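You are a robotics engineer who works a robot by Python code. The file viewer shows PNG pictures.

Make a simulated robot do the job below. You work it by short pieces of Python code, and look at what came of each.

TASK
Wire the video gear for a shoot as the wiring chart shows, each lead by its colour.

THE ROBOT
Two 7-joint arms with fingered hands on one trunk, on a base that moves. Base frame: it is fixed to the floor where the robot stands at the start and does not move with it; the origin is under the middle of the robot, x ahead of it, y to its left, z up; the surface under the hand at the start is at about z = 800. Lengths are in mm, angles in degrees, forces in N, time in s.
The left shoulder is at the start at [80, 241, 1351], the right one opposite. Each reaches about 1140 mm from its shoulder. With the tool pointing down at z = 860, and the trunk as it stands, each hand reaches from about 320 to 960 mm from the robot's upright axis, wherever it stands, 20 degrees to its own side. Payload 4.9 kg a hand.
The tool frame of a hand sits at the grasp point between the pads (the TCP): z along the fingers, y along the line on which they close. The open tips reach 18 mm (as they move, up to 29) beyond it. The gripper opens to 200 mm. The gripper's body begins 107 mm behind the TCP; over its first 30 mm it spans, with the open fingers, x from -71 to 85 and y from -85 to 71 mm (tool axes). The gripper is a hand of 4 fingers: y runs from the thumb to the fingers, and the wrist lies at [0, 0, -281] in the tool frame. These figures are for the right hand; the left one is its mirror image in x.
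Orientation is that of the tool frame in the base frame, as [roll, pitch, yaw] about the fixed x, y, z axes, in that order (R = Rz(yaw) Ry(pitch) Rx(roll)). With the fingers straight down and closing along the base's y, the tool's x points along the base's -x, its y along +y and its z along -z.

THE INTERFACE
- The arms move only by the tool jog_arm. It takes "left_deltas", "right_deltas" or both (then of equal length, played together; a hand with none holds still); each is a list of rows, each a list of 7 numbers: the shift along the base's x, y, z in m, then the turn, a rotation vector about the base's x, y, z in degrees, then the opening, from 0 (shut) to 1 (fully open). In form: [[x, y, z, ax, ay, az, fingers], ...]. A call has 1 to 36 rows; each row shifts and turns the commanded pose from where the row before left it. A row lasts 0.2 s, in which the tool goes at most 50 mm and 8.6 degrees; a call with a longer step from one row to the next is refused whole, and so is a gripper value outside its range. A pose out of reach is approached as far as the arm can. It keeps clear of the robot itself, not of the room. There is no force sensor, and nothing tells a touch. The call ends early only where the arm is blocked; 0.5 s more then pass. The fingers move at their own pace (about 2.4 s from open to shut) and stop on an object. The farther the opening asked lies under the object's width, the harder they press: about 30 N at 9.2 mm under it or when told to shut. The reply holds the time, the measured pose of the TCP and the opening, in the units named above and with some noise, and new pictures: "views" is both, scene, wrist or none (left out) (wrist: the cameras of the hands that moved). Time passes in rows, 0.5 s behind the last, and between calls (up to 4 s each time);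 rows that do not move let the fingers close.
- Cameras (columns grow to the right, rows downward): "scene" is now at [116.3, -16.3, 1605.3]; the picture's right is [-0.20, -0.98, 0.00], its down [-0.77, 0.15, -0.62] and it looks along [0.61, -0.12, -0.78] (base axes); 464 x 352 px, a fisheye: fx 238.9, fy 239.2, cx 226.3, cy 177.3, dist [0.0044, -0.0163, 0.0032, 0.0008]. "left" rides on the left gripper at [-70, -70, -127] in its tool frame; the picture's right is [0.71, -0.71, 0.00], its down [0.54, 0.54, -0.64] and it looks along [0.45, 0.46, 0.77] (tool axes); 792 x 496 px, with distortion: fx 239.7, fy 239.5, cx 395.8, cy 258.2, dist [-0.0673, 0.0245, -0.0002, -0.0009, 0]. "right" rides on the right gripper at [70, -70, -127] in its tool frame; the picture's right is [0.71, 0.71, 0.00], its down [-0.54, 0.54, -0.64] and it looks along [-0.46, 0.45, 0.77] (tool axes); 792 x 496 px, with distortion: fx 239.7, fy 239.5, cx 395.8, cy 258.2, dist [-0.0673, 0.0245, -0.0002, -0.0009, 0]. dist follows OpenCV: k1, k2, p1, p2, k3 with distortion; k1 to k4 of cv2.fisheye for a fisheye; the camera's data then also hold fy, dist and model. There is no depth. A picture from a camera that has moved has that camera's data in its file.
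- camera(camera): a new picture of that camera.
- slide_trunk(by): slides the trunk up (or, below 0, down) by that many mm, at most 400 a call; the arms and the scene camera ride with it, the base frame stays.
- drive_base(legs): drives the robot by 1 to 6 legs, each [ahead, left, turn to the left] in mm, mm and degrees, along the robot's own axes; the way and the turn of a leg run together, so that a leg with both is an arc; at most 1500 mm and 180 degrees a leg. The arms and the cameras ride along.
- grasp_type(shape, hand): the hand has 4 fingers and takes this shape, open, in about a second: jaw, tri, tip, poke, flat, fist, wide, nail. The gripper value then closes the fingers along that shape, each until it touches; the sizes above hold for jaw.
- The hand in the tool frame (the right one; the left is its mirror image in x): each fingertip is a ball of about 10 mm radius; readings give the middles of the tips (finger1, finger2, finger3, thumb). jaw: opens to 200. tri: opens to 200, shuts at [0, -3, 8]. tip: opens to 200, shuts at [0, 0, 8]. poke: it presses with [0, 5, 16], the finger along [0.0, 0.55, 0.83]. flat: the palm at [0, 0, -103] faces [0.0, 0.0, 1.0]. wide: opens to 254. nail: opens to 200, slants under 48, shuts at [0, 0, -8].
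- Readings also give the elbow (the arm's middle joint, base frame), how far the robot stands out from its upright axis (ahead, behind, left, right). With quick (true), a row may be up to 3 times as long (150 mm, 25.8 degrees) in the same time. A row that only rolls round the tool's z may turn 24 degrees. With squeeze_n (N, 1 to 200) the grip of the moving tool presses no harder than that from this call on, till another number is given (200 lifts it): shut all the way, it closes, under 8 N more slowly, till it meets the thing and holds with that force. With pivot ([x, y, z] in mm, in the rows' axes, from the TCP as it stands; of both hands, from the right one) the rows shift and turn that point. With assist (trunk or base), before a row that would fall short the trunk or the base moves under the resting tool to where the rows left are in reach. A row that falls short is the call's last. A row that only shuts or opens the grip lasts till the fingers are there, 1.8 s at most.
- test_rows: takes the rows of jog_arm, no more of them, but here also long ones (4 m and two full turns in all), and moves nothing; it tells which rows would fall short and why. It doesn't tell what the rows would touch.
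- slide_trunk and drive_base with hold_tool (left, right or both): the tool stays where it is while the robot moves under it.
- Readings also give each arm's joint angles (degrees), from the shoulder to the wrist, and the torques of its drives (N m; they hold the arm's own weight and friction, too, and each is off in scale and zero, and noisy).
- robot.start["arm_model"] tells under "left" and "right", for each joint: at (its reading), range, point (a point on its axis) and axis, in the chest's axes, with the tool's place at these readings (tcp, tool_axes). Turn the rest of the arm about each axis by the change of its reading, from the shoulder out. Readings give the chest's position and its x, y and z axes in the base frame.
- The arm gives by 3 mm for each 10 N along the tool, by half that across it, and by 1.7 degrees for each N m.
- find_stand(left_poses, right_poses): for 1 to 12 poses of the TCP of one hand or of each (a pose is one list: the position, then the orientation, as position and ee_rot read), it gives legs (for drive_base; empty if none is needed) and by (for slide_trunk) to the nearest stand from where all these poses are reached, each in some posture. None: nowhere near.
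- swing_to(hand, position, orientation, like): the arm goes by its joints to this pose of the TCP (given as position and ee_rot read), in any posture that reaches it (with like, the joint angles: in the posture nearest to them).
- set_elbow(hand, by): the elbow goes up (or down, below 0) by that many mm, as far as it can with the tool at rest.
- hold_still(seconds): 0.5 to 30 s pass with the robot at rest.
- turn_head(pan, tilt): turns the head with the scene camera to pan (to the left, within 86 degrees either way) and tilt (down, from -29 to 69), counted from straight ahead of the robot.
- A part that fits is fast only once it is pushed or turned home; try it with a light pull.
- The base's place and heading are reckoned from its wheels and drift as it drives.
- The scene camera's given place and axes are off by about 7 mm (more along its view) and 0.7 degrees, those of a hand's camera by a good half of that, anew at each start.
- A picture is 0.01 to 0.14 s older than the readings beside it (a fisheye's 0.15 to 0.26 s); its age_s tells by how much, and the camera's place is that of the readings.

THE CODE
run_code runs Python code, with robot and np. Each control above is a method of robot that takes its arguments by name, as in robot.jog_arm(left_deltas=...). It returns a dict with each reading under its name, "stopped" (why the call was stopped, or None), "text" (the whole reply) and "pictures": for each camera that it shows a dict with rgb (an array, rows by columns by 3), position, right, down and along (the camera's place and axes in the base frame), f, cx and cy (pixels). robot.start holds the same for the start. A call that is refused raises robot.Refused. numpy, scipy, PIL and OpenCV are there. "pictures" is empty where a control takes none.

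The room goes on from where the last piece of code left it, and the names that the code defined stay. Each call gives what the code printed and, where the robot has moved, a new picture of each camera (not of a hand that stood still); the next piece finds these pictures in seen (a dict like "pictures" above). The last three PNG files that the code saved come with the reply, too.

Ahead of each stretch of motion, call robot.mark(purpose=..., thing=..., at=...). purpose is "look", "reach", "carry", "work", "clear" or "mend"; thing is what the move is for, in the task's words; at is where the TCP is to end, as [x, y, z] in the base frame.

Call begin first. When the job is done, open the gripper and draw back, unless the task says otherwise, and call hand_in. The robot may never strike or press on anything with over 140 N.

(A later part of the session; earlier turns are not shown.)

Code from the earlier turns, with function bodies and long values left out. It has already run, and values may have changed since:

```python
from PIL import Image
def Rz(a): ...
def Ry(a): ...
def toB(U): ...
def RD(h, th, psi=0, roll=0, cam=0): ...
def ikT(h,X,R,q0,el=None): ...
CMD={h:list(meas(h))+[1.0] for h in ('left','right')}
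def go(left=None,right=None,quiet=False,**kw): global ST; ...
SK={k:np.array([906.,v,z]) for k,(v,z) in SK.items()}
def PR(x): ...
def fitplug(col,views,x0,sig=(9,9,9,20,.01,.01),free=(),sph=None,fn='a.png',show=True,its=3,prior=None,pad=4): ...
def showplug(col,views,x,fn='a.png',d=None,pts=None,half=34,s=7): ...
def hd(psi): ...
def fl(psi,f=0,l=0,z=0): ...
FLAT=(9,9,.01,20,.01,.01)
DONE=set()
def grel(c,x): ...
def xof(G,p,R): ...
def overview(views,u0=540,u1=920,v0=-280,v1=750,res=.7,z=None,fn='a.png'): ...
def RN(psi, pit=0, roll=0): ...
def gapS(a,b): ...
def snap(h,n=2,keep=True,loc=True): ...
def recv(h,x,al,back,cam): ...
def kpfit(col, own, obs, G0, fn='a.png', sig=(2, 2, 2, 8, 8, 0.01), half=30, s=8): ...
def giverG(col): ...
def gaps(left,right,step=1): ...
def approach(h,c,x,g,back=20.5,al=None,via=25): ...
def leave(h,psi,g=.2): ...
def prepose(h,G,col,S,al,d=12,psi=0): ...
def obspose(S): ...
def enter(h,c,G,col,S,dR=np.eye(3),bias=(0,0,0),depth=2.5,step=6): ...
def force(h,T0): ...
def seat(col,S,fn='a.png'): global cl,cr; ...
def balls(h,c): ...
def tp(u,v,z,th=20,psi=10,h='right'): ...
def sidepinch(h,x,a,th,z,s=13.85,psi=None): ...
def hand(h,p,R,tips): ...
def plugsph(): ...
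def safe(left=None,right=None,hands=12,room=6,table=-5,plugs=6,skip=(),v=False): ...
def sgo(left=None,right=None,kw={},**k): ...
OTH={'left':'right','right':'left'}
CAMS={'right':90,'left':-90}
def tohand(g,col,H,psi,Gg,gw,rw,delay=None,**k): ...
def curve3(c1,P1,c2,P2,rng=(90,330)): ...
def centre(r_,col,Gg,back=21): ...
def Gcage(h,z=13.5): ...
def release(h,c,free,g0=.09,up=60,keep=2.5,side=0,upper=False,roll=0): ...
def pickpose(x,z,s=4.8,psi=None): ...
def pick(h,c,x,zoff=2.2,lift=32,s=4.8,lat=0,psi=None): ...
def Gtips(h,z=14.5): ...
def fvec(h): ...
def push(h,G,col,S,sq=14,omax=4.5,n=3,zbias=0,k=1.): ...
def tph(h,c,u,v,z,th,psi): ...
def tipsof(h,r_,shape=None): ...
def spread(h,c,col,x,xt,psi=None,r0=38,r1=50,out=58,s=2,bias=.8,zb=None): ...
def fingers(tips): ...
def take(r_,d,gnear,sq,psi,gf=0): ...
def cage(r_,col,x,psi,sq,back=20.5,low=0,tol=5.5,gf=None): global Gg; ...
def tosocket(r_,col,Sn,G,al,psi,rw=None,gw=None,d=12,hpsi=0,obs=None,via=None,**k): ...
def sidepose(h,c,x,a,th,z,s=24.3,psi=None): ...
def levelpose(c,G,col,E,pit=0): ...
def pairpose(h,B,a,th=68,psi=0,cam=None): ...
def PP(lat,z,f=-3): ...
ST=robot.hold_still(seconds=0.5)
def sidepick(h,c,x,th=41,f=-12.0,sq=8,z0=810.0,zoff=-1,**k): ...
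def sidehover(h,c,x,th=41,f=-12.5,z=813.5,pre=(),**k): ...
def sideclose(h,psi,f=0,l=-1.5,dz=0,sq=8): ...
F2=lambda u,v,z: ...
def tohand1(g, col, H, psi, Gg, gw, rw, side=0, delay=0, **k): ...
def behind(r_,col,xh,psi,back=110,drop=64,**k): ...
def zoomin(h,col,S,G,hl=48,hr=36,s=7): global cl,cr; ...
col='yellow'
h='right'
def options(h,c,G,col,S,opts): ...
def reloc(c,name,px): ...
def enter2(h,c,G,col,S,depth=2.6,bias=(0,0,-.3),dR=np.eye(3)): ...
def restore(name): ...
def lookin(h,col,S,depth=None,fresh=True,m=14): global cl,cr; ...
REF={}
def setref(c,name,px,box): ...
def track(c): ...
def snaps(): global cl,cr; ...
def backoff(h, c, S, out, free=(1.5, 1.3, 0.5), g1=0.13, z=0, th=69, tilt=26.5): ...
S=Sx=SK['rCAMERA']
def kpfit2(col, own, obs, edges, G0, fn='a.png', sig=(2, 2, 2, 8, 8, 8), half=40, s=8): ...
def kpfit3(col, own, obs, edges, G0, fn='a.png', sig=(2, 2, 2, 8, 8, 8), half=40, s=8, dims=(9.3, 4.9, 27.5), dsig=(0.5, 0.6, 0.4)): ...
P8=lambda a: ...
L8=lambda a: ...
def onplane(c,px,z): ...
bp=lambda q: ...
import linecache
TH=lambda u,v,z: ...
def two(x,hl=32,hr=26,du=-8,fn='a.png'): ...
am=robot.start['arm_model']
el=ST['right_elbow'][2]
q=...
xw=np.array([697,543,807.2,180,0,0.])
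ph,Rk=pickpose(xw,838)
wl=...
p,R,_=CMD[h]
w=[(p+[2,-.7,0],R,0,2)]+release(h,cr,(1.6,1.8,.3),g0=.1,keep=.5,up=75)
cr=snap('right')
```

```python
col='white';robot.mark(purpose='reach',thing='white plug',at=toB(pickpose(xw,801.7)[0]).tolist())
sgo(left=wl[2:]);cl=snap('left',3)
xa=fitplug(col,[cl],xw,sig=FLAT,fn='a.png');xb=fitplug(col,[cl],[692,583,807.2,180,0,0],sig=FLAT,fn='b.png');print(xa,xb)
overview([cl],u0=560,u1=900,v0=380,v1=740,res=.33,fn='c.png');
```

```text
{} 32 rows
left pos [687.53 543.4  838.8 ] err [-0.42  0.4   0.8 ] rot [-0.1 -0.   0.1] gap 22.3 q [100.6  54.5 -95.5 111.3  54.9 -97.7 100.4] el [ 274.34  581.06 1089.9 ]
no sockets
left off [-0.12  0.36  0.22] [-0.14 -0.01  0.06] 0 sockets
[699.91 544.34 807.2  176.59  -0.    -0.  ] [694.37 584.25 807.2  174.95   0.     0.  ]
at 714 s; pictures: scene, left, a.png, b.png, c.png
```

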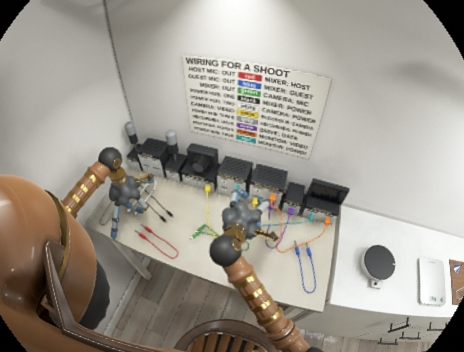

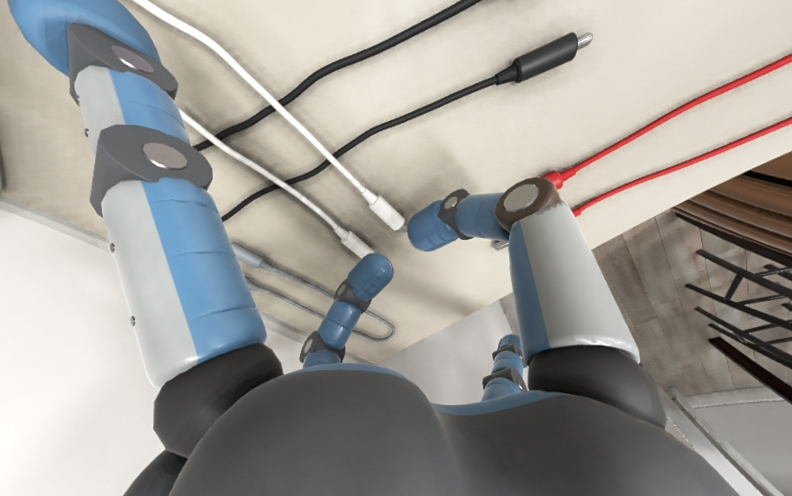

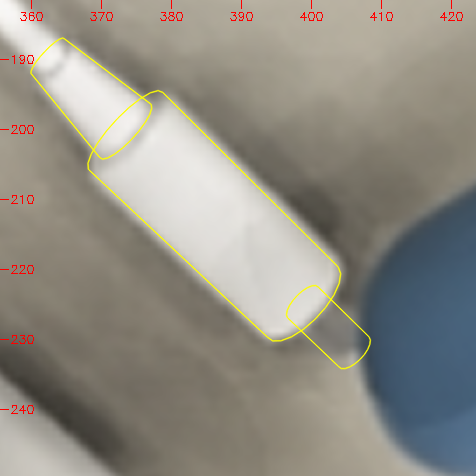

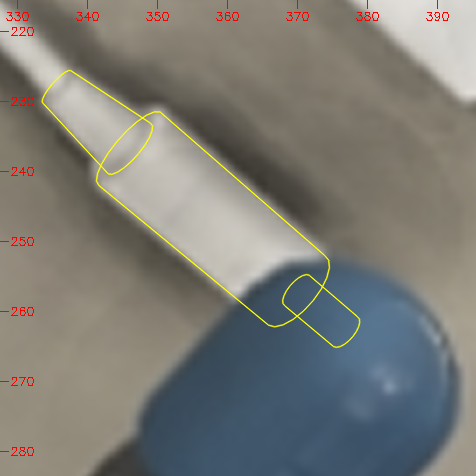

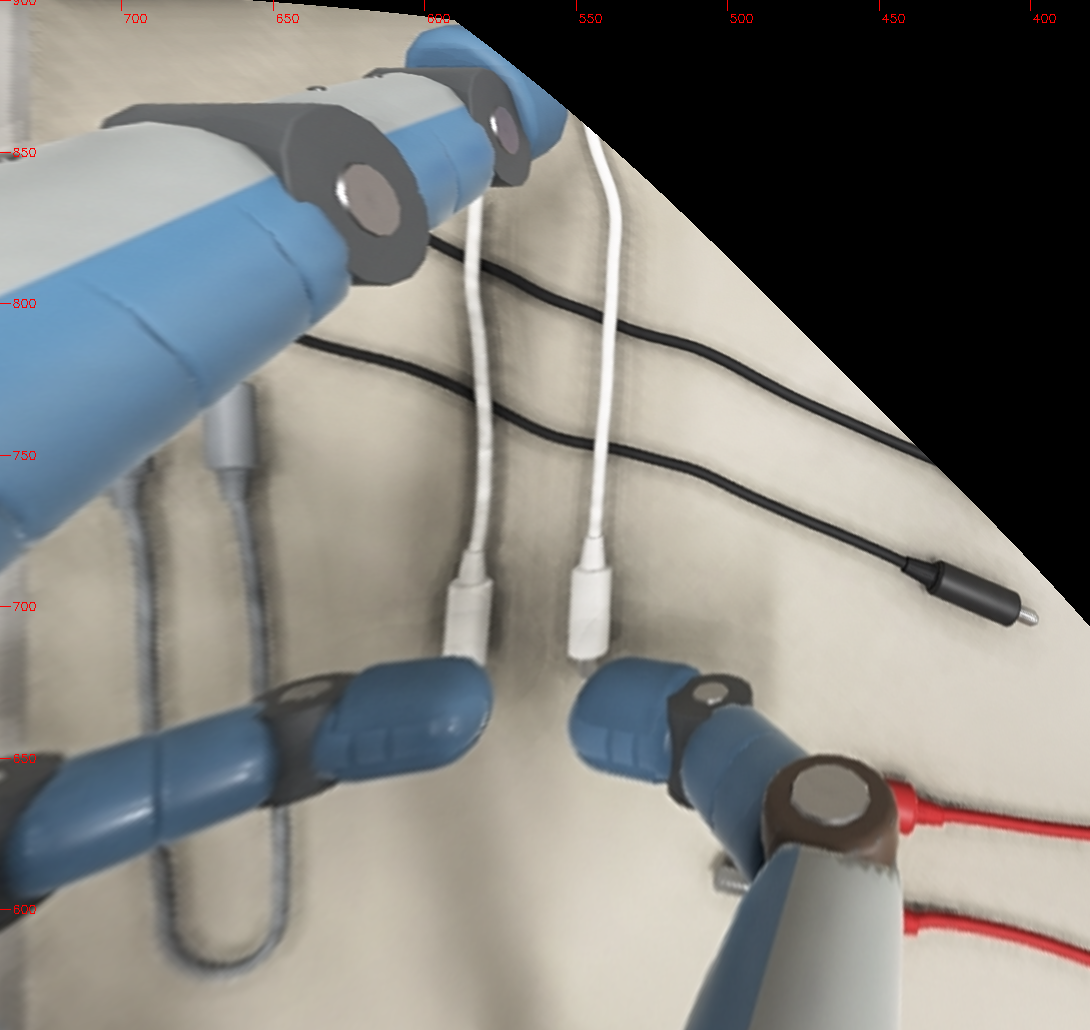

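```python
def twin(x,xo,g=.11,lat=0):
    pk,Rk=pickpose(x,801.7);Hs=hand('left',pk+fl(x[3],0,lat),Rk,tipsof('left',10+100*g))
    P=np.array([[*(xo[:3]+hd(xo[3])*d),5.5] for d in (-13,-6,0,6,13)]);g_=gapS(Hs,P);print(g_,(Hs[g_[1],:3]-pk)@Rk,Hs[g_[1],3])
twin(xa,xb);twin(xa,xb,.09)
print(np.round(fingers(tipsof('left',21))[1],1))
ks=[k for k,v_ in linecache.cache.items() if k.startswith('code') and len(v_)>2 and ("'teal'" in ''.join(v_[2]) and 'pick(' in ''.join(v_[2]))]
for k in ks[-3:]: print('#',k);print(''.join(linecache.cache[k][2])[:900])
```

```text
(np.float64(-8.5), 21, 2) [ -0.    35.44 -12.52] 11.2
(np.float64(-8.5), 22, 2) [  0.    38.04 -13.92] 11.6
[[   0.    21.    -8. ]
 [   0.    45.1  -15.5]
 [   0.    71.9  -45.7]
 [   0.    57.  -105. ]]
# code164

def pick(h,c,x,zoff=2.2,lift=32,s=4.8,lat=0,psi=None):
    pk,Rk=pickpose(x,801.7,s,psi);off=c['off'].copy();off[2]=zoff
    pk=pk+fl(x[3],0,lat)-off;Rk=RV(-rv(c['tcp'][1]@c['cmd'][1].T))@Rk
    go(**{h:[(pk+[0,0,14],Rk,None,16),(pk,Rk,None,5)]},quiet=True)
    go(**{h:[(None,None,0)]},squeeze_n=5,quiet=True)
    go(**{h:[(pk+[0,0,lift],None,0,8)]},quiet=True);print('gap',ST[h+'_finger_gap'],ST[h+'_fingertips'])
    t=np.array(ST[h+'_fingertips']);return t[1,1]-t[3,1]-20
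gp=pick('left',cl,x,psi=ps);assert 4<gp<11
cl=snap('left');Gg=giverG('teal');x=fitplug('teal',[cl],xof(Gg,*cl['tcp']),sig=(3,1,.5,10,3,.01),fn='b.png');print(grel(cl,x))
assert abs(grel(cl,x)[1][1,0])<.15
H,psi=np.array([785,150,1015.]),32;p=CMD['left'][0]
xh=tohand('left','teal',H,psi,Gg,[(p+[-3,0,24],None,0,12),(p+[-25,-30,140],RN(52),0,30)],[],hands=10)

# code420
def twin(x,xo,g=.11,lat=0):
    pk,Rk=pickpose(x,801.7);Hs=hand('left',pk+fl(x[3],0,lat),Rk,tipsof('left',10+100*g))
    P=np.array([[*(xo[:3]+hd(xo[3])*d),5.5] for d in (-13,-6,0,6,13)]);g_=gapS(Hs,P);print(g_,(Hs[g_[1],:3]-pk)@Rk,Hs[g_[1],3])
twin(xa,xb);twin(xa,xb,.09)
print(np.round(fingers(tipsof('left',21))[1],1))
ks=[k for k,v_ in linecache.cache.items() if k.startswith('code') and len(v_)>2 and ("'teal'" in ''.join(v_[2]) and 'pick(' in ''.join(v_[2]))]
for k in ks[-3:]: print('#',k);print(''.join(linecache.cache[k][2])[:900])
at 714 s; pictures: none, as the robot has not moved
```

```python
Rn=RN(176,0,5);tt=tipsof('left',56)[1];off=np.array([-.3,0,.8]);F2=lambda u,v,z:np.array([u,v,z])-Rn@tt-off
print(Rn@tt,Rn@tipsof('left',56)[3])
pk,Rk=pickpose(xa,832)
wl=[(F2(696,563,845),Rn,.46,10),(F2(696,562.5,826),Rn,.46,10),(F2(696,562.5,812.5),Rn,.46,6),(F2(696,570,812.3),Rn,.46,8),(F2(696,603,812.3),Rn,.46,12),(F2(694,598,832),Rn,.42,12),(pk+[0,0,4],Rk,.2,14),(pk,Rk,.11,3)]
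robot.mark(purpose='work',thing='white plug, slid away from its twin',at=toB(F2(696,603,812.3)).tolist())
sgo(left=wl,kw=dict(quiet=True));cl=snap('left',3)
xa=fitplug(col,[cl],xa,sig=FLAT,fn='a.png');print(xa)
overview([cl],u0=560,u1=900,v0=380,v1=740,res=.33,fn='c.png');
```

```text
[  3.84  54.96 -12.85] [ -3.94 -56.35  -3.09]
{'l:table': (-0.1, 13, 18)} 19 rows
no sockets
left off [-1.55 -0.61 -0.67] [-0.11 -0.43 -0.12] 0 sockets
[699.07 543.01 807.2  176.74  -0.    -0.  ]
at 719 s; pictures: scene, left, a.png, c.png
```

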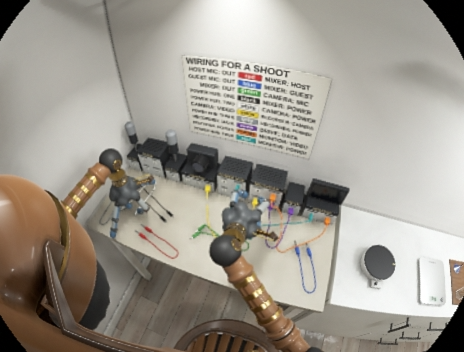

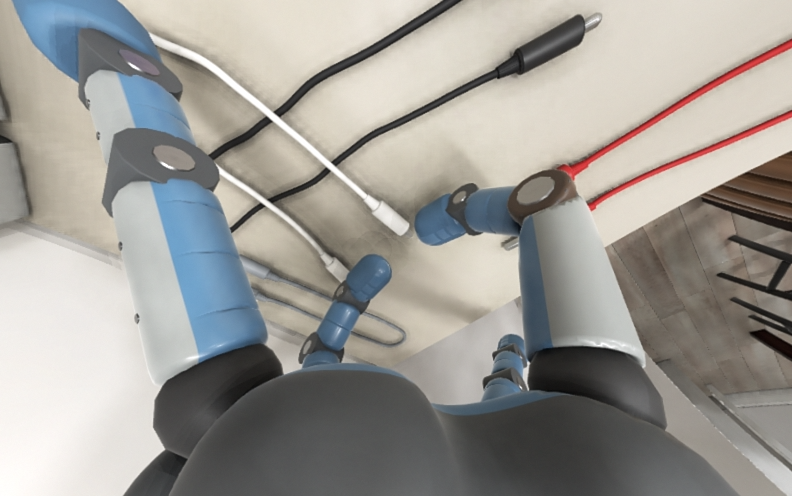

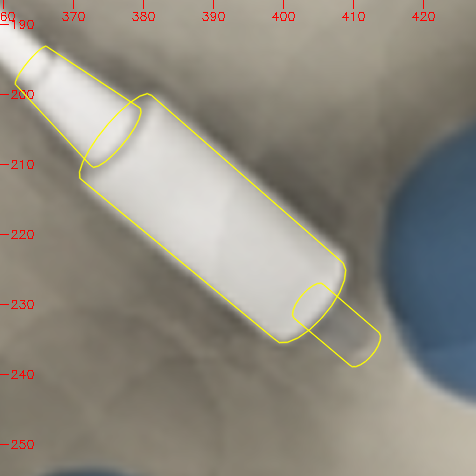

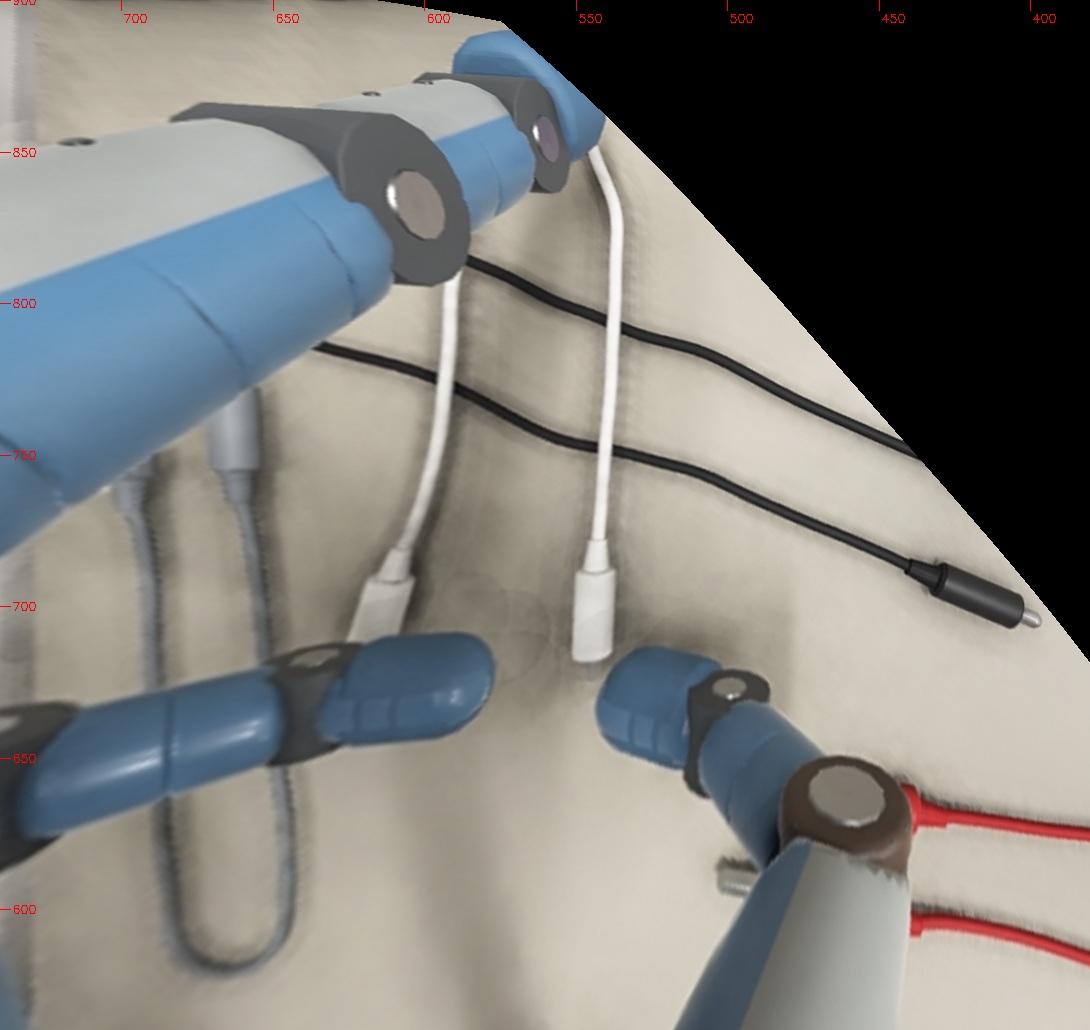

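```python
robot.mark(purpose='reach',thing='white plug',at=toB(pickpose(xa,801.7)[0]).tolist())
xa=xa+[.3,.4,0,0,0,0];gp=pick('left',cl,xa,zoff=1.0);print(gp)
cl=snap('left');Gg=giverG(col);x=fitplug(col,[cl],xof(Gg,*cl['tcp']),sig=(3,1,.7,10,4,.01),fn='b.png');print(grel(cl,x))
```

```text
gap 6.9 [[-122.0, -0.4, 3.1], [-0.3, 12.3, -8.1], [122.2, 0.1, 3.4], [0.0, -12.6, -7.8]]
4.899999999999999
no sockets
left off [-0.21 -1.03 -0.52] [-0.12 -0.28  0.18] 0 sockets
(array([-8.03, -1.  , -5.53]), array([[ 0.98,  0.08,  0.17],
       [ 0.08, -1.  ,  0.01],
       [ 0.17,  0.  , -0.99]]))
at 722 s; pictures: scene, left, b.png
```

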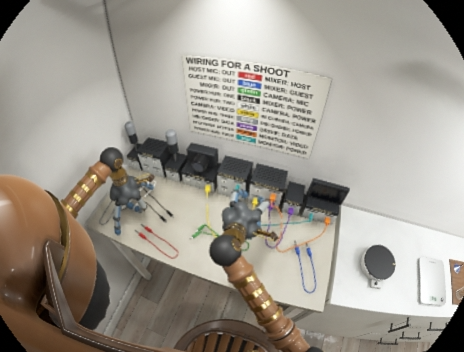

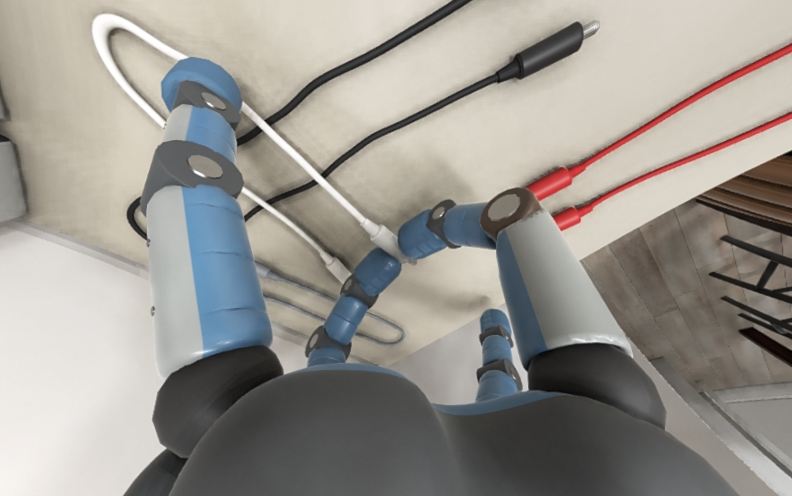

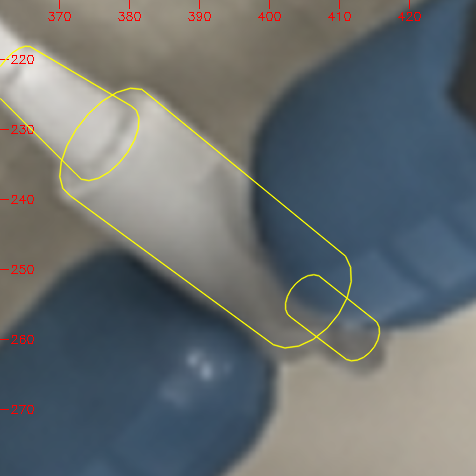

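```python
Gg=giverG(col);H=np.array([770,378,1015.]);psi=14;p=CMD['left'][0]
gw=[(p+[2,0,35],None,0,12),((705,525,960),RN(140),0,26),((720,470,1020),RN(85,-5),0,26),((760,385,1060),RN(25,-10),0,24)]
rw=[((740,110,960),RD('right',68,4,0,90),.4,20,5),((690,200,965),RD('right',72,12,0,90),.4,24,5)]
xh=tohand1('left',col,H,psi,Gg,gw,rw,side=70,delay=12,hands=10)
showplug(col,[cl,cr],xh,'a.png',half=40,s=7);
```

```text
{'b:hands': (18.5, 26, 0, 43)} 27 rows
left off [-0.88 -2.42 -0.78] [-0.34  0.03  0.01] 8 sockets
right off [3.1  1.43 0.32] [-0.1  -0.07 -0.09] 9 sockets
6.1
at 729 s; pictures: scene, right, left, a.png
```

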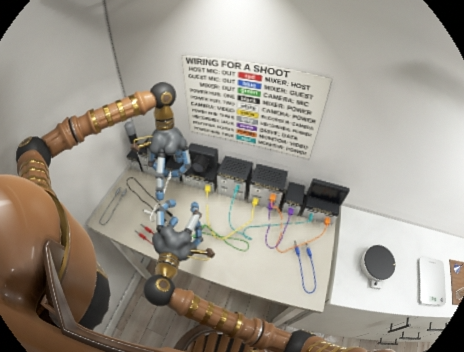

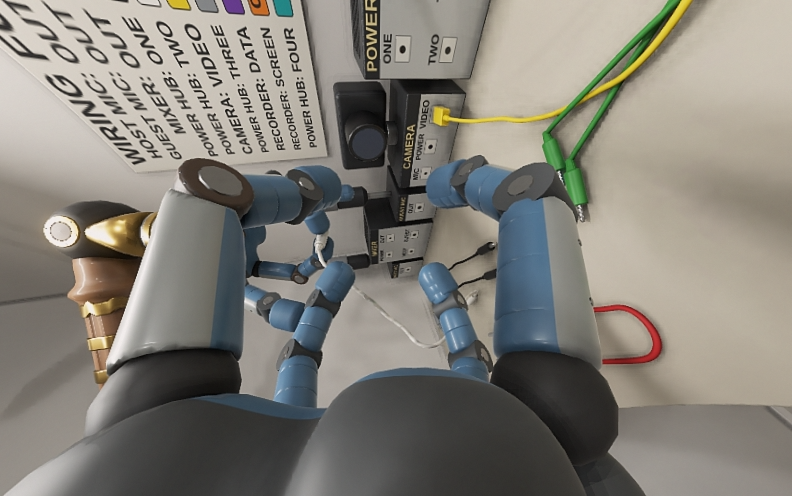

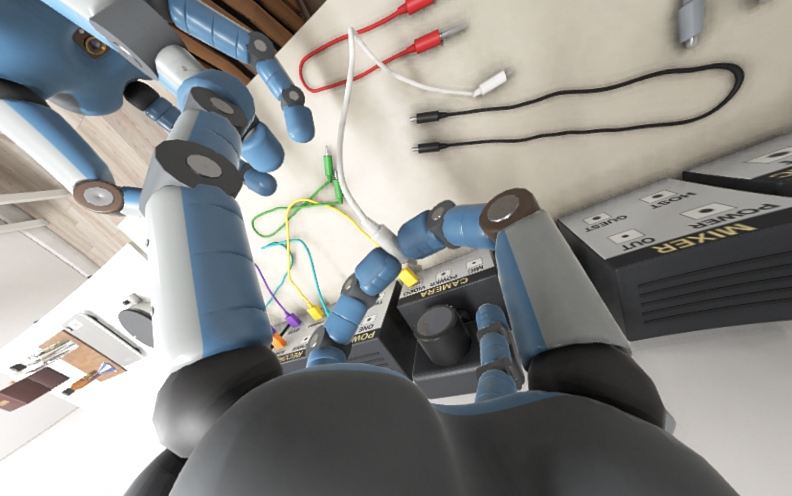

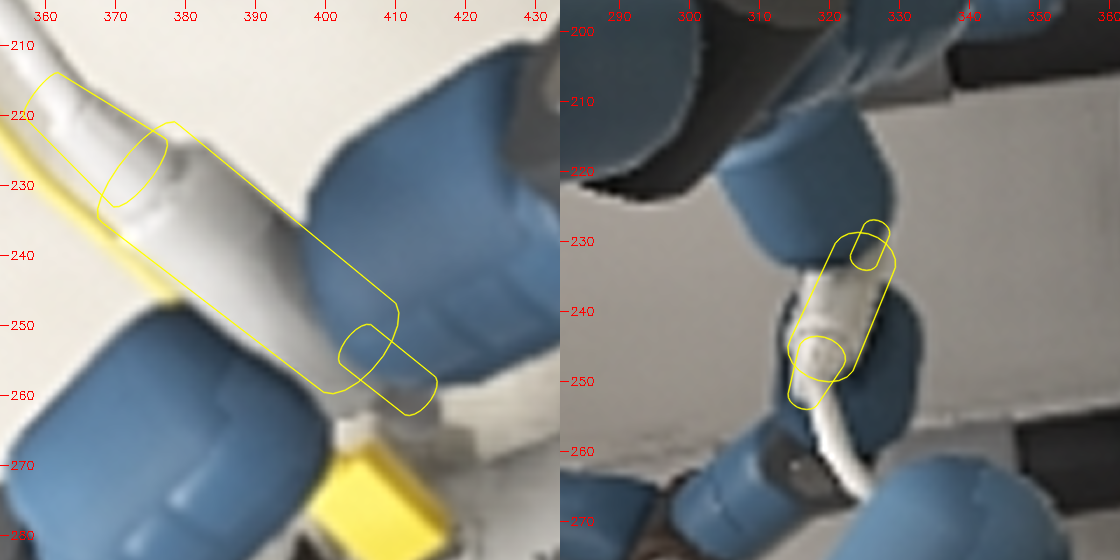

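```python
Y=curve3(cr,[(319,256),(324,265),(353,287),(372,303),(392,320),(410,336),(425,346),(440,343)],cl,[(358,215),(345,192),(339,165),(341,130),(347,95),(352,60),(351,30),(365,52),(390,74),(420,87),(470,93)],rng=(90,420))
print(np.c_[(Y[:,:3]-xh[:3])@Rz(psi),Y[:,3]].round(1))
obs=[(cl,(-27.7,0,0),(375.3,231),.6),(cl,(-38.7,0,0),(362.5,219.5),.8),(cl,(8.8,0,0),(413.5,263),1.),(cr,(-27.7,0,0),(319.5,245),.7),(cr,(-38.7,0,0),(317.3,251),.7)]
x,_=kpfit(col,cl,obs,Gg,sig=(3,1,2,8,8,.01),half=36,s=9);print(xh,(balls('left',cl)[[1,3]]-x[:3])@PR(x))
```

```text
[[ -30.5    0.6    3.7    0.2]
 [ -43.6    3.3   -0.9    0.5]
 [ -70.    16.1  -27.1    0.4]
 [ -41.9   80.6  -47.5    0.3]
 [ -89.4   58.1  -63.1    0.2]
 [-114.    57.   -76.5    0.2]
 [-128.2   57.9  -88.1    3.2]
 [-129.6   56.2 -103.5    0.2]]
res [ 0.11 -0.19 -0.1  -0.03  0.07  0.07 -0.04 -0.17 -0.17 -0.04] plug [ 771.49  375.19 1013.69   11.9   -14.64   -0.33] 
 in hand: centre [-6.78  0.98 -2.84] axis [99.94  3.41 -0.79] pin end [15.85  1.75 -3.02] | pin at [ 792.94  379.71 1007.96]
[ 769.12  375.61 1014.23   13.92  -15.11   -0.33] [[  6.91 -11.05   5.31]
 [  6.35  13.84   4.78]]
at 729 s; pictures: a.png
```

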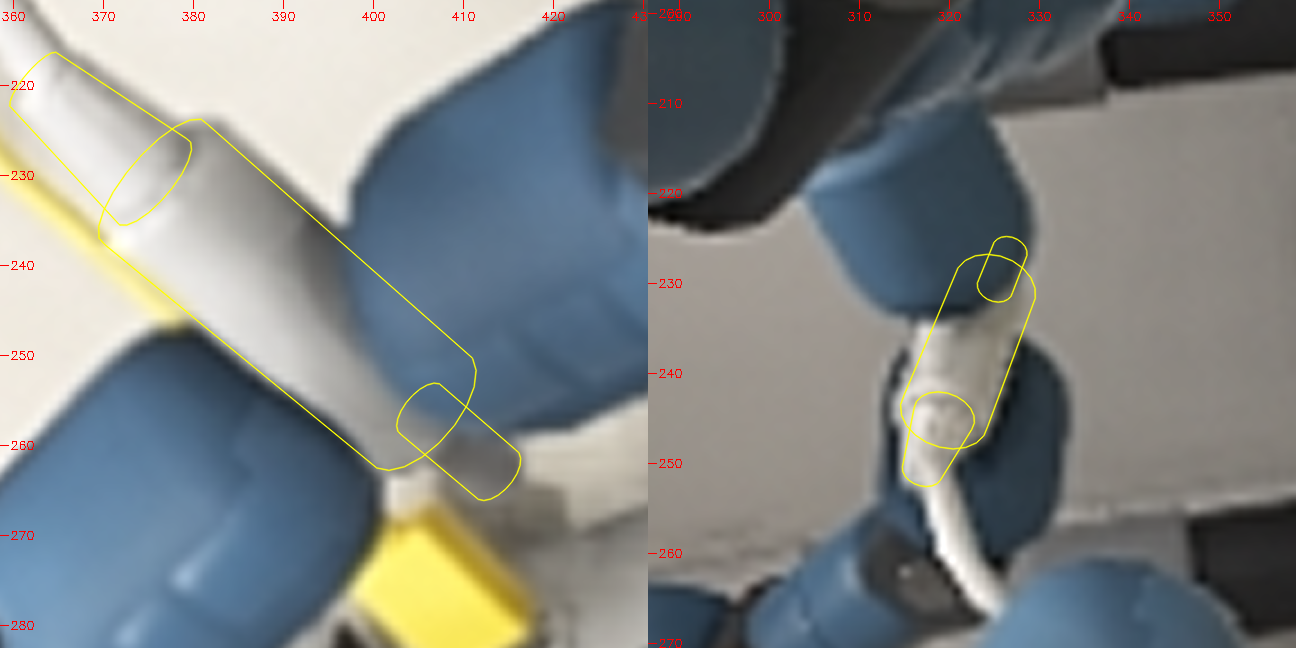

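```python
Gg=grel(cl,x);xh=x.copy();psi=12
def behind2(r_,xh,psi,back=104,drop=62,**k):
    pr,Rr=recv(r_,np.r_[xh[:3],psi,-15,0],15,20.5,CAMS[r_]);p1=pr-back*Rr[:,2]+[0,0,-drop];p0=CMD[r_][0]
    robot.mark(purpose='reach',thing=col+' plug, from the other hand',at=toB(pr).tolist())
    sgo(**{r_:[(np.r_[(.75*p0+.25*p1)[:2],p1[2]],None,.4,20),(p1,RD(r_,77,psi,0,CAMS[r_]),.4,24,6),(pr-62*Rr[:,2],Rr,.36,22,4.7)]},kw=dict(quiet=True),hands=8,**k);C=snaps()
    x=xof(Gg,*C[OTH[r_]]['tcp']);showplug(col,[C[OTH[r_]],C[r_]],x,half=36,s=9);return x
x=behind2('right',xh,psi);print(x)
```

```text
{'b:hands': (16.7, 0, 0, 41)} 8 rows
left off [-0.83 -2.15 -0.74] [-0.34  0.03  0.03] 8 sockets
right off [4.86 1.22 0.91] [-0.1  -0.11 -0.08] 5 sockets
[ 771.54  375.46 1013.73   11.92  -14.64   -0.34]
at 732 s; pictures: scene, right, a.png
```

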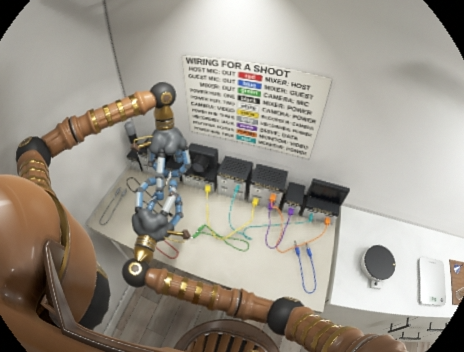

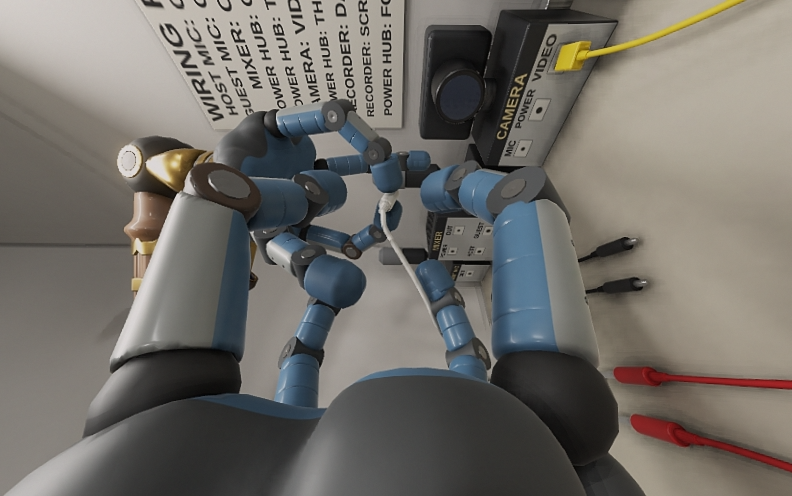

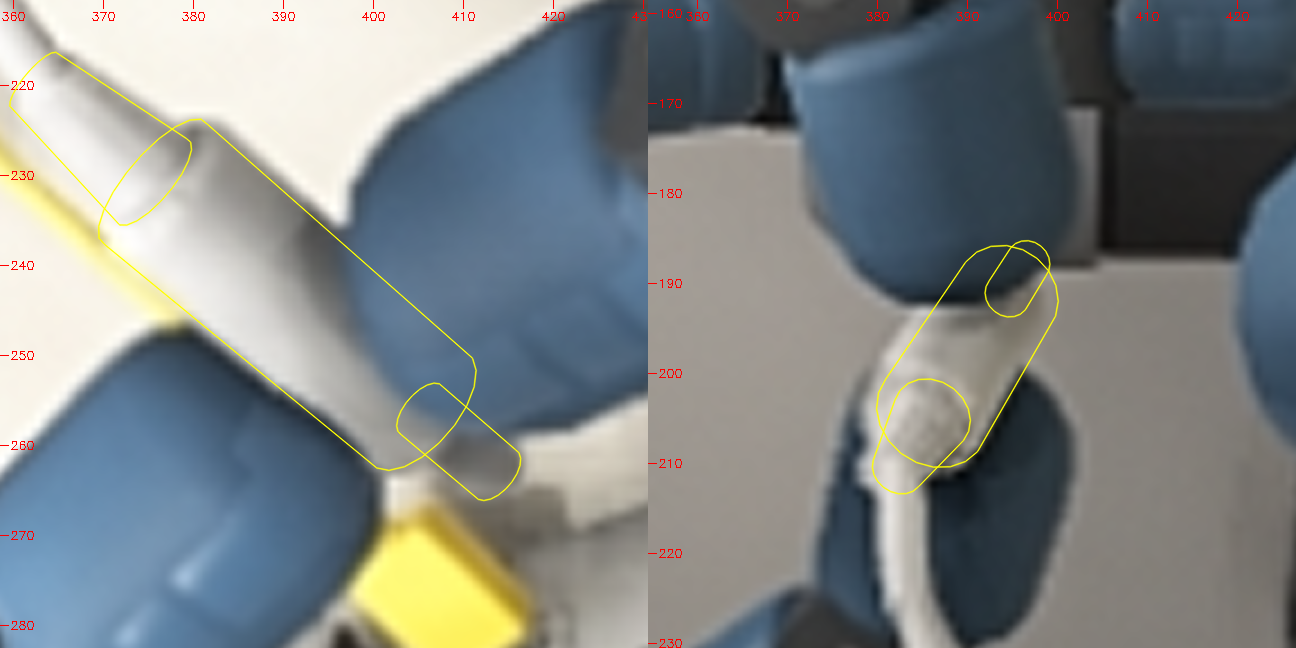

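```python
xh=x+[0,0,.9,0,-1,0]
cage('right',col,xh,psi,7,back=23.5,gf=0)
C=snaps();x=xof(Gg,*cl['tcp']);showplug(col,[cl,cr],x,fn='b.png',half=36,s=9);print((balls('right',cr)-x[:3])@PR(x))
```

```text
{'b:hands': (9.2, 4, 55, 36)} 5 rows
left off [-0.81 -2.08 -0.74] [-0.34  0.03  0.03] 8 sockets
right off [2.28 1.15 2.27] [-0.08 -0.13 -0.05] 2 sockets
ring error [1.26 0.7  4.08] [[24.2, -0.1, 8.1], [-0.1, 24.5, 8.0], [-24.3, -0.1, 8.9], [-0.4, -24.5, 7.5]]
cage [[12.7, 1.4, 10.3], [0.9, 13.5, 9.8], [-14.3, -2.0, 10.4], [-0.3, -11.6, 8.7]]
[12.8 13.5 14.4 11.6] 0.2
left off [-0.13 -1.54 -0.87] [ 0.02  0.21 -0.01] 8 sockets
right off [-0.07  1.29  1.54] [-0.05 -0.15  0.02] 3 sockets
[[ -7.09  -7.65 -10.55]
 [ -7.51   9.25 -10.94]
 [-12.88   9.1   10.11]
 [-13.66  -7.6    6.7 ]]
at 735 s; pictures: scene, right, a.png, b.png
```

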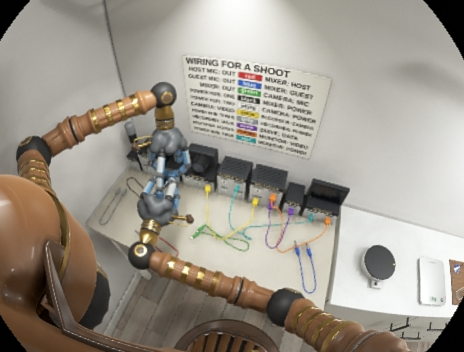

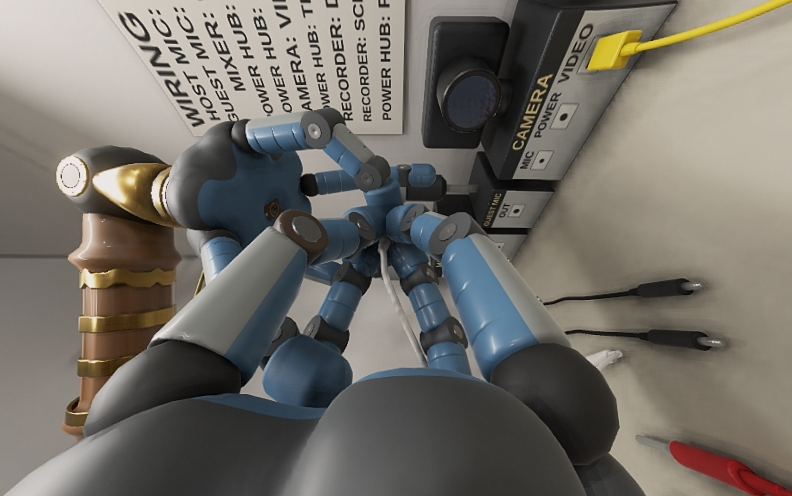

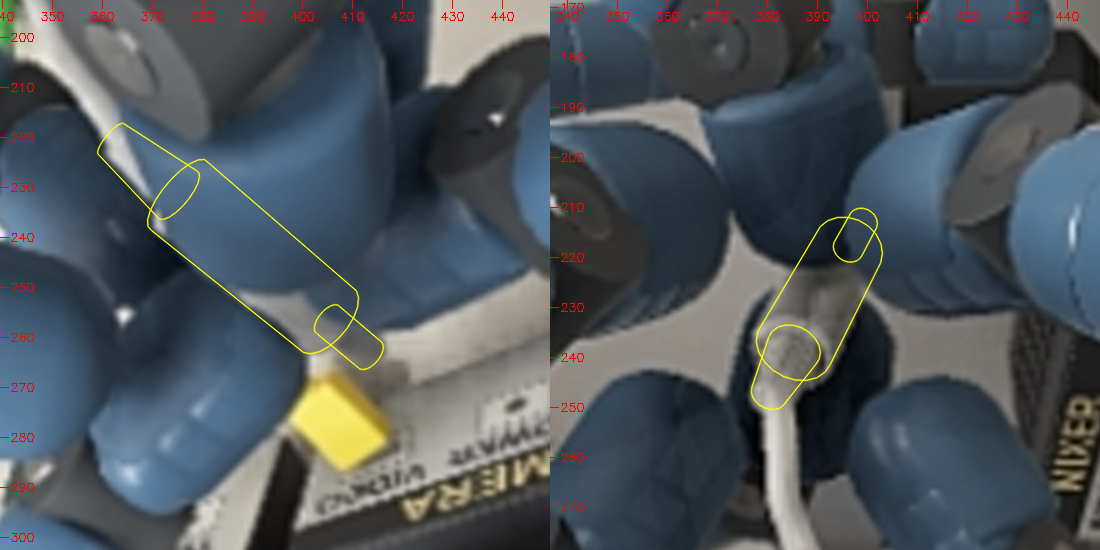

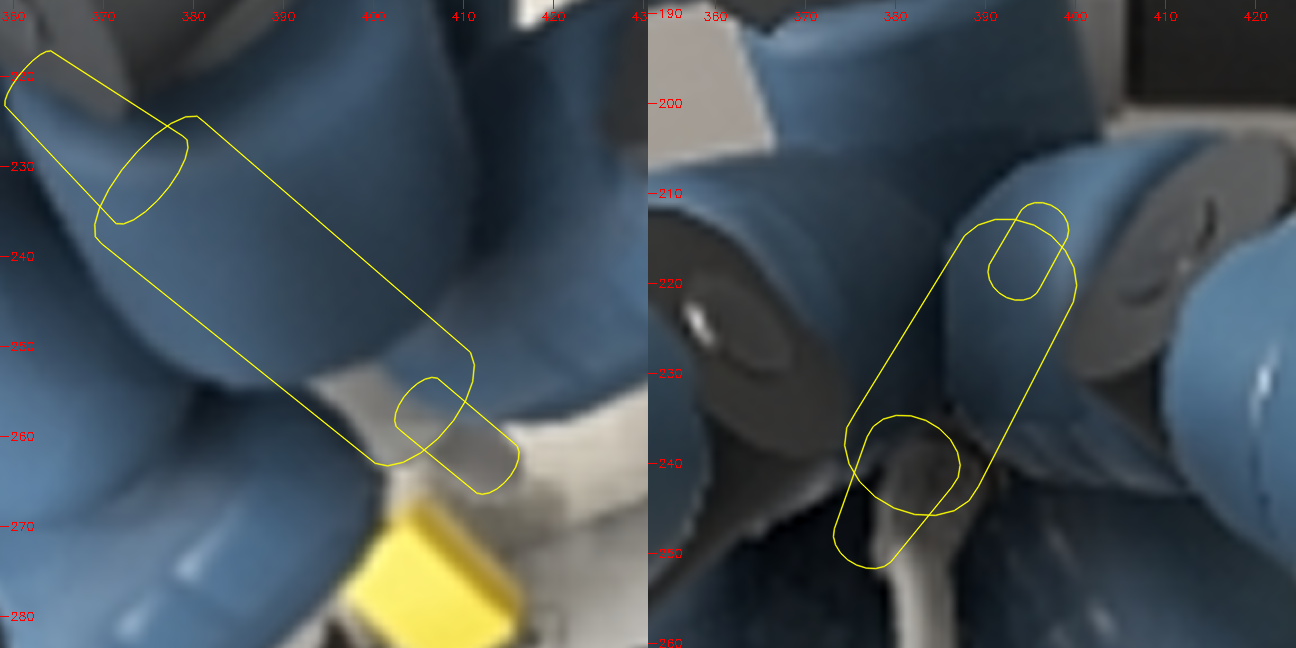

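```python
p,R,_=CMD['right']
sgo(right=[(p+[.3,0,-9.5],R,0,3.2)],hands=-6,kw=dict(quiet=True))
C=snaps();t=np.array(ST['right_fingertips']);print(t,np.hypot(t[:,0],t[:,1]),ST['left_fingertips'])
Pp=balls('left',cl)[[1,3]].mean(0);rg=balls('right',cr).mean(0);print(rg-Pp)
x1=np.r_[rg+Rz(psi)@Ry(-15)@[10,0,0],psi,15,0];showplug(col,[cl,cr],x1,half=36,s=9);
```

```text
{'b:hands': (-1.1, 2, 54, 36)} 3 rows
left off [ 0.17 -1.92 -2.99] [-0.01  0.29 -0.02] 8 sockets
right off [-0.84  0.76  3.81] [ 0.11 -0.6   0.13] 3 sockets
[[ 12.5   1.2   8.2]
 [ -1.   14.6   9.2]
 [-13.7  -3.4  10.7]
 [ -0.3 -11.6   8.7]] [12.56 14.63 14.12 11.6 ] [[-115.5, -0.5, 5.4], [0.2, 11.4, -9.3], [115.7, -0.1, 5.8], [0.5, -13.6, -7.2]]
[-19.13  -5.48  -5.46]
at 736 s; pictures: scene, right, a.png
```

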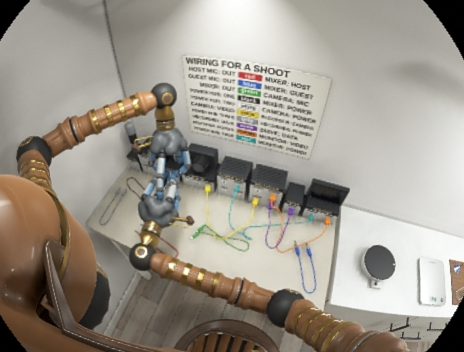

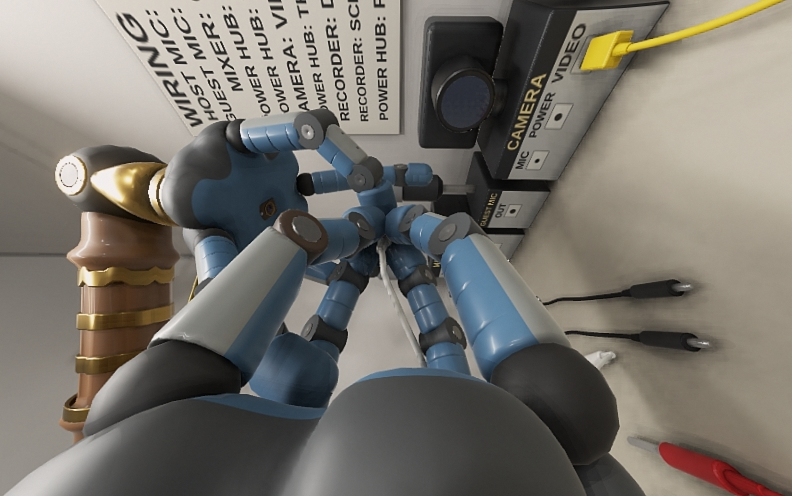

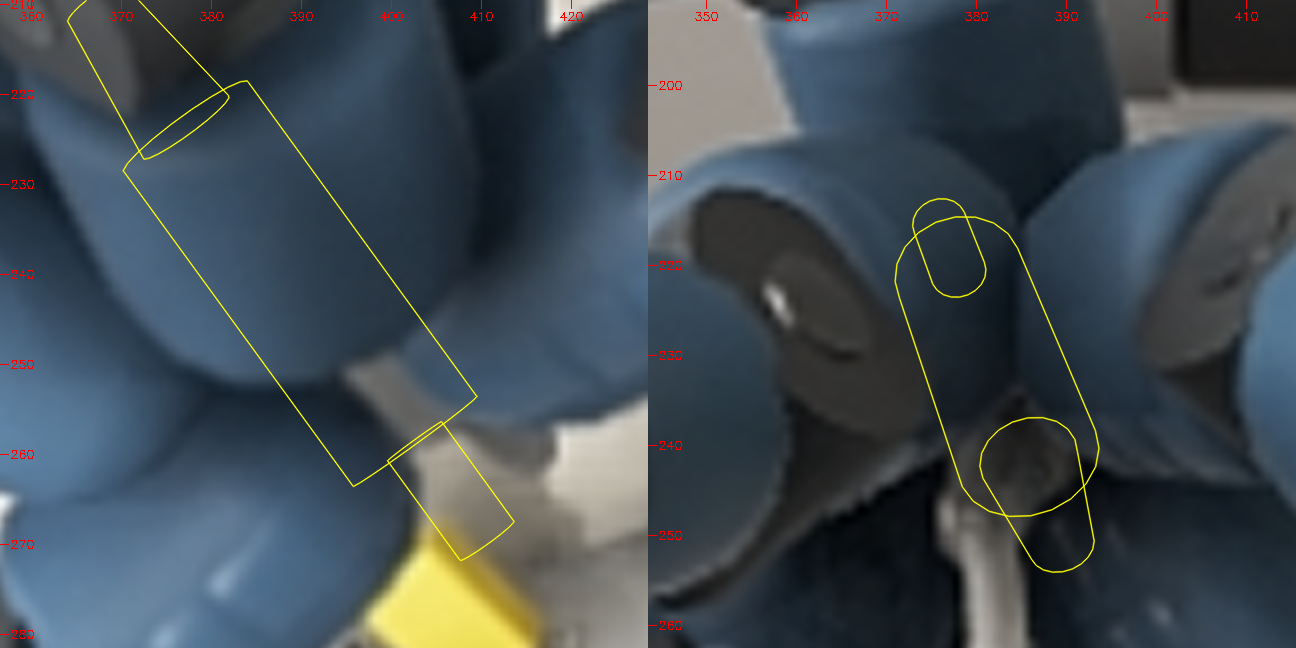

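```python
p,R,_=CMD['right'];go(right=[(p+[0,0,3],R,0,3)],squeeze_n=10,quiet=True)
wl=leave('left',14);robot.mark(purpose='clear',thing='white plug, handed over',at=toB(wl[-1][0]).tolist())
safe(left=wl,hands=-6);go(left=wl,squeeze_n=200,quiet=True)
C=snaps();t=np.array(ST['right_fingertips']);print(t,np.hypot(t[:,0],t[:,1]))
Gc=Gtips('right',19);x=xof(Gc,*cr['tcp']);showplug(col,[cl,cr],x,half=36,s=9);print(x)
```

```text
{'l:mic2': (16.0, 2, 41), 'l:cambody': (7.5, 1, 36), 'b:hands': (4.3, 0, 0, 53)} 3 rows
left off [-3.39 -1.67 -1.58] [-0.02  0.32 -0.15] 3 sockets
right off [1.15 1.28 0.29] [-0.16 -0.1  -0.11] 3 sockets
[[ 12.1   1.9   9.4]
 [ -0.4  13.9  10.1]
 [-14.7  -2.4  10. ]
 [  0.1 -11.    9.4]] [12.25 13.91 14.89 11.  ]
[ 772.31  378.04 1008.36   11.89    0.07   -0.17]
at 738 s; pictures: scene, left, a.png
```

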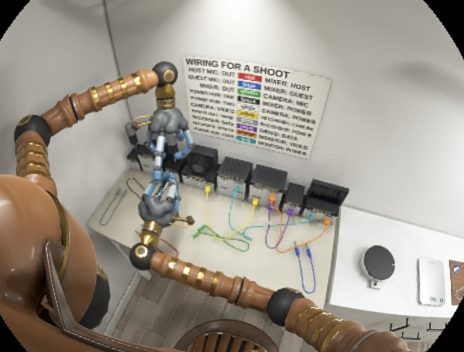

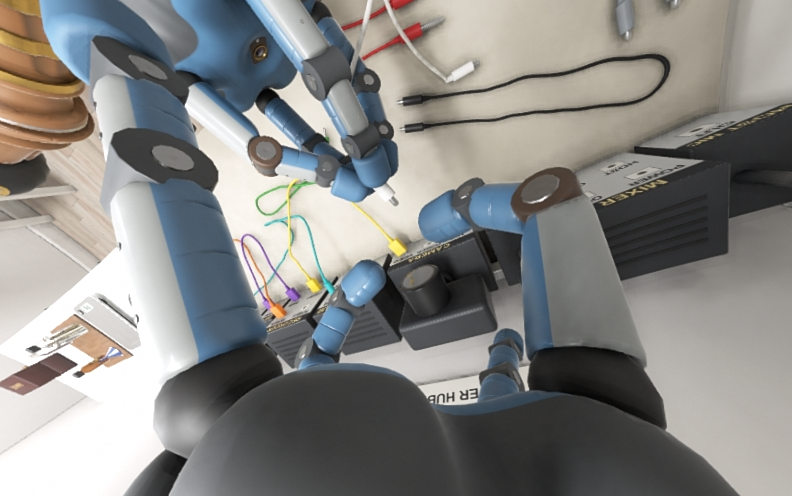

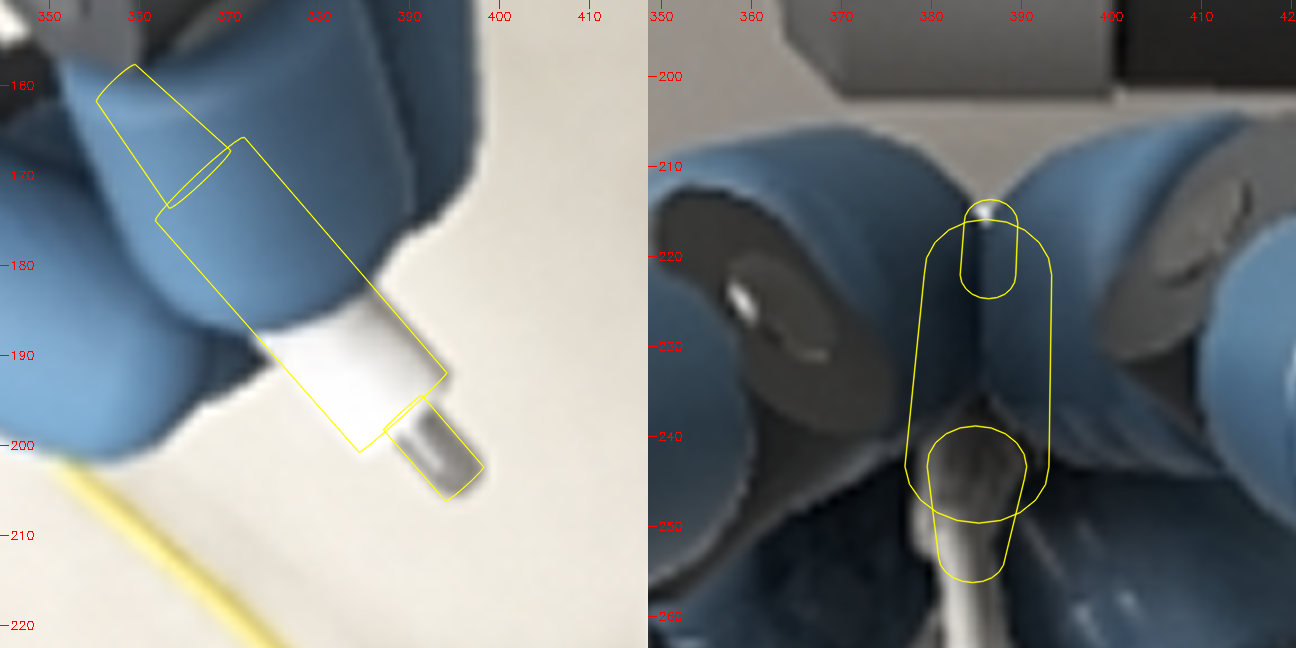

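```python
ks=[k for k,v_ in linecache.cache.items() if k.startswith('code') and len(v_)>2 and ("moPOWER" in ''.join(v_[2]))];print(ks)
ks=[k for k,v_ in linecache.cache.items() if k.startswith('code') and len(v_)>2 and ("'cVIDEO'" in ''.join(v_[2]) and 'tosocket(' in ''.join(v_[2]))]
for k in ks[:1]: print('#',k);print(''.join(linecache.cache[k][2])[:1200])
```

```text
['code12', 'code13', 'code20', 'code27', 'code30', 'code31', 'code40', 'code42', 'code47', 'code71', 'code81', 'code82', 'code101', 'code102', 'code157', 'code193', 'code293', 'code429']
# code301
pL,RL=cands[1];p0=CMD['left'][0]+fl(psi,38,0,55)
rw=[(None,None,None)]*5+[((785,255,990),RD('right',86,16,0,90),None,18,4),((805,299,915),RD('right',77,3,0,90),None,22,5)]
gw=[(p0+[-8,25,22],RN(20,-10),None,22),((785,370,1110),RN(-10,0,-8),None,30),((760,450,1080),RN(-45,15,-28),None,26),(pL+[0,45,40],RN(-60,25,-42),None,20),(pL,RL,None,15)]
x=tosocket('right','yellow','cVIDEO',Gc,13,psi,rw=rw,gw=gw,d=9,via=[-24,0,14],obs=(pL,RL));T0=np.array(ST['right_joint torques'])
at 738 s; pictures: none, as the robot has not moved
```

```python
h='right';S=Sx=SK['cPOWER'];EXCL={'cPOWER'}
pL,RL=S+[-153,76,127],RN(-65,28,-45);p0=CMD['left'][0];print(p0,pL,pL+RL@[-70,-70,-127]-S)
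rw=[(None,None,None)]*3+[((768,352,985),RD('right',86,10,0,90),None,18,4),((805,345,915),RD('right',77,3,0,90),None,22,5)]
gw=[(p0+[-14,22,22],RN(10,-10),None,22),((775,440,1112),RN(-15,0,-10),None,30),((752,500,1080),RN(-45,15,-28),None,26),(pL+[0,45,40],RN(-60,25,-42),None,20),(pL,RL,None,15)]
x=tosocket('right',col,'cPOWER',Gc,14,psi,rw=rw,gw=gw,d=9,via=[-24,0,14],obs=(pL,RL),v=True);T0=np.array(ST['right_joint torques'])
```

```text
[ 814.65  389.13 1064.95] [751.7  422.78 966.28] [-60.87 208.04 129.72]
{'l:mic2': (4.7, 1, 36), 'r:table': (-1.0, 14, 12), 'r:plugs': (20.1, 14, 2)} 21 rows
left [  63.   89. -122.   75.   97.  -99. -169.    0.] [ 84.  92. -85. 110. 143. -90. -42.   0.]
right [-64.  29. -61.  55. -76. -82. -55.   0.] [-29.  30.  -2.  85. -56. -64. -47.   0.]
Traceback (most recent call last):
  File "code431", line 5, in <module>
    x=tosocket('right',col,'cPOWER',Gc,14,psi,rw=rw,gw=gw,d=9,via=[-24,0,14],obs=(pL,RL),v=True);T0=np.array(ST['right_joint torques'])
  File "code197", line 11, in tosocket
    try: safe(**w,**k);break
         ~~~~^^^^^^^^^
  File "code151", line 33, in safe
    if bad: raise RuntimeError(str(bad))
            ^^^^^^^^^^^^^^^^^^^^^^^^^^^^
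RuntimeError: {('l', 'mic2'): (4.7, 1, 36)}
at 738 s; pictures: scene
```

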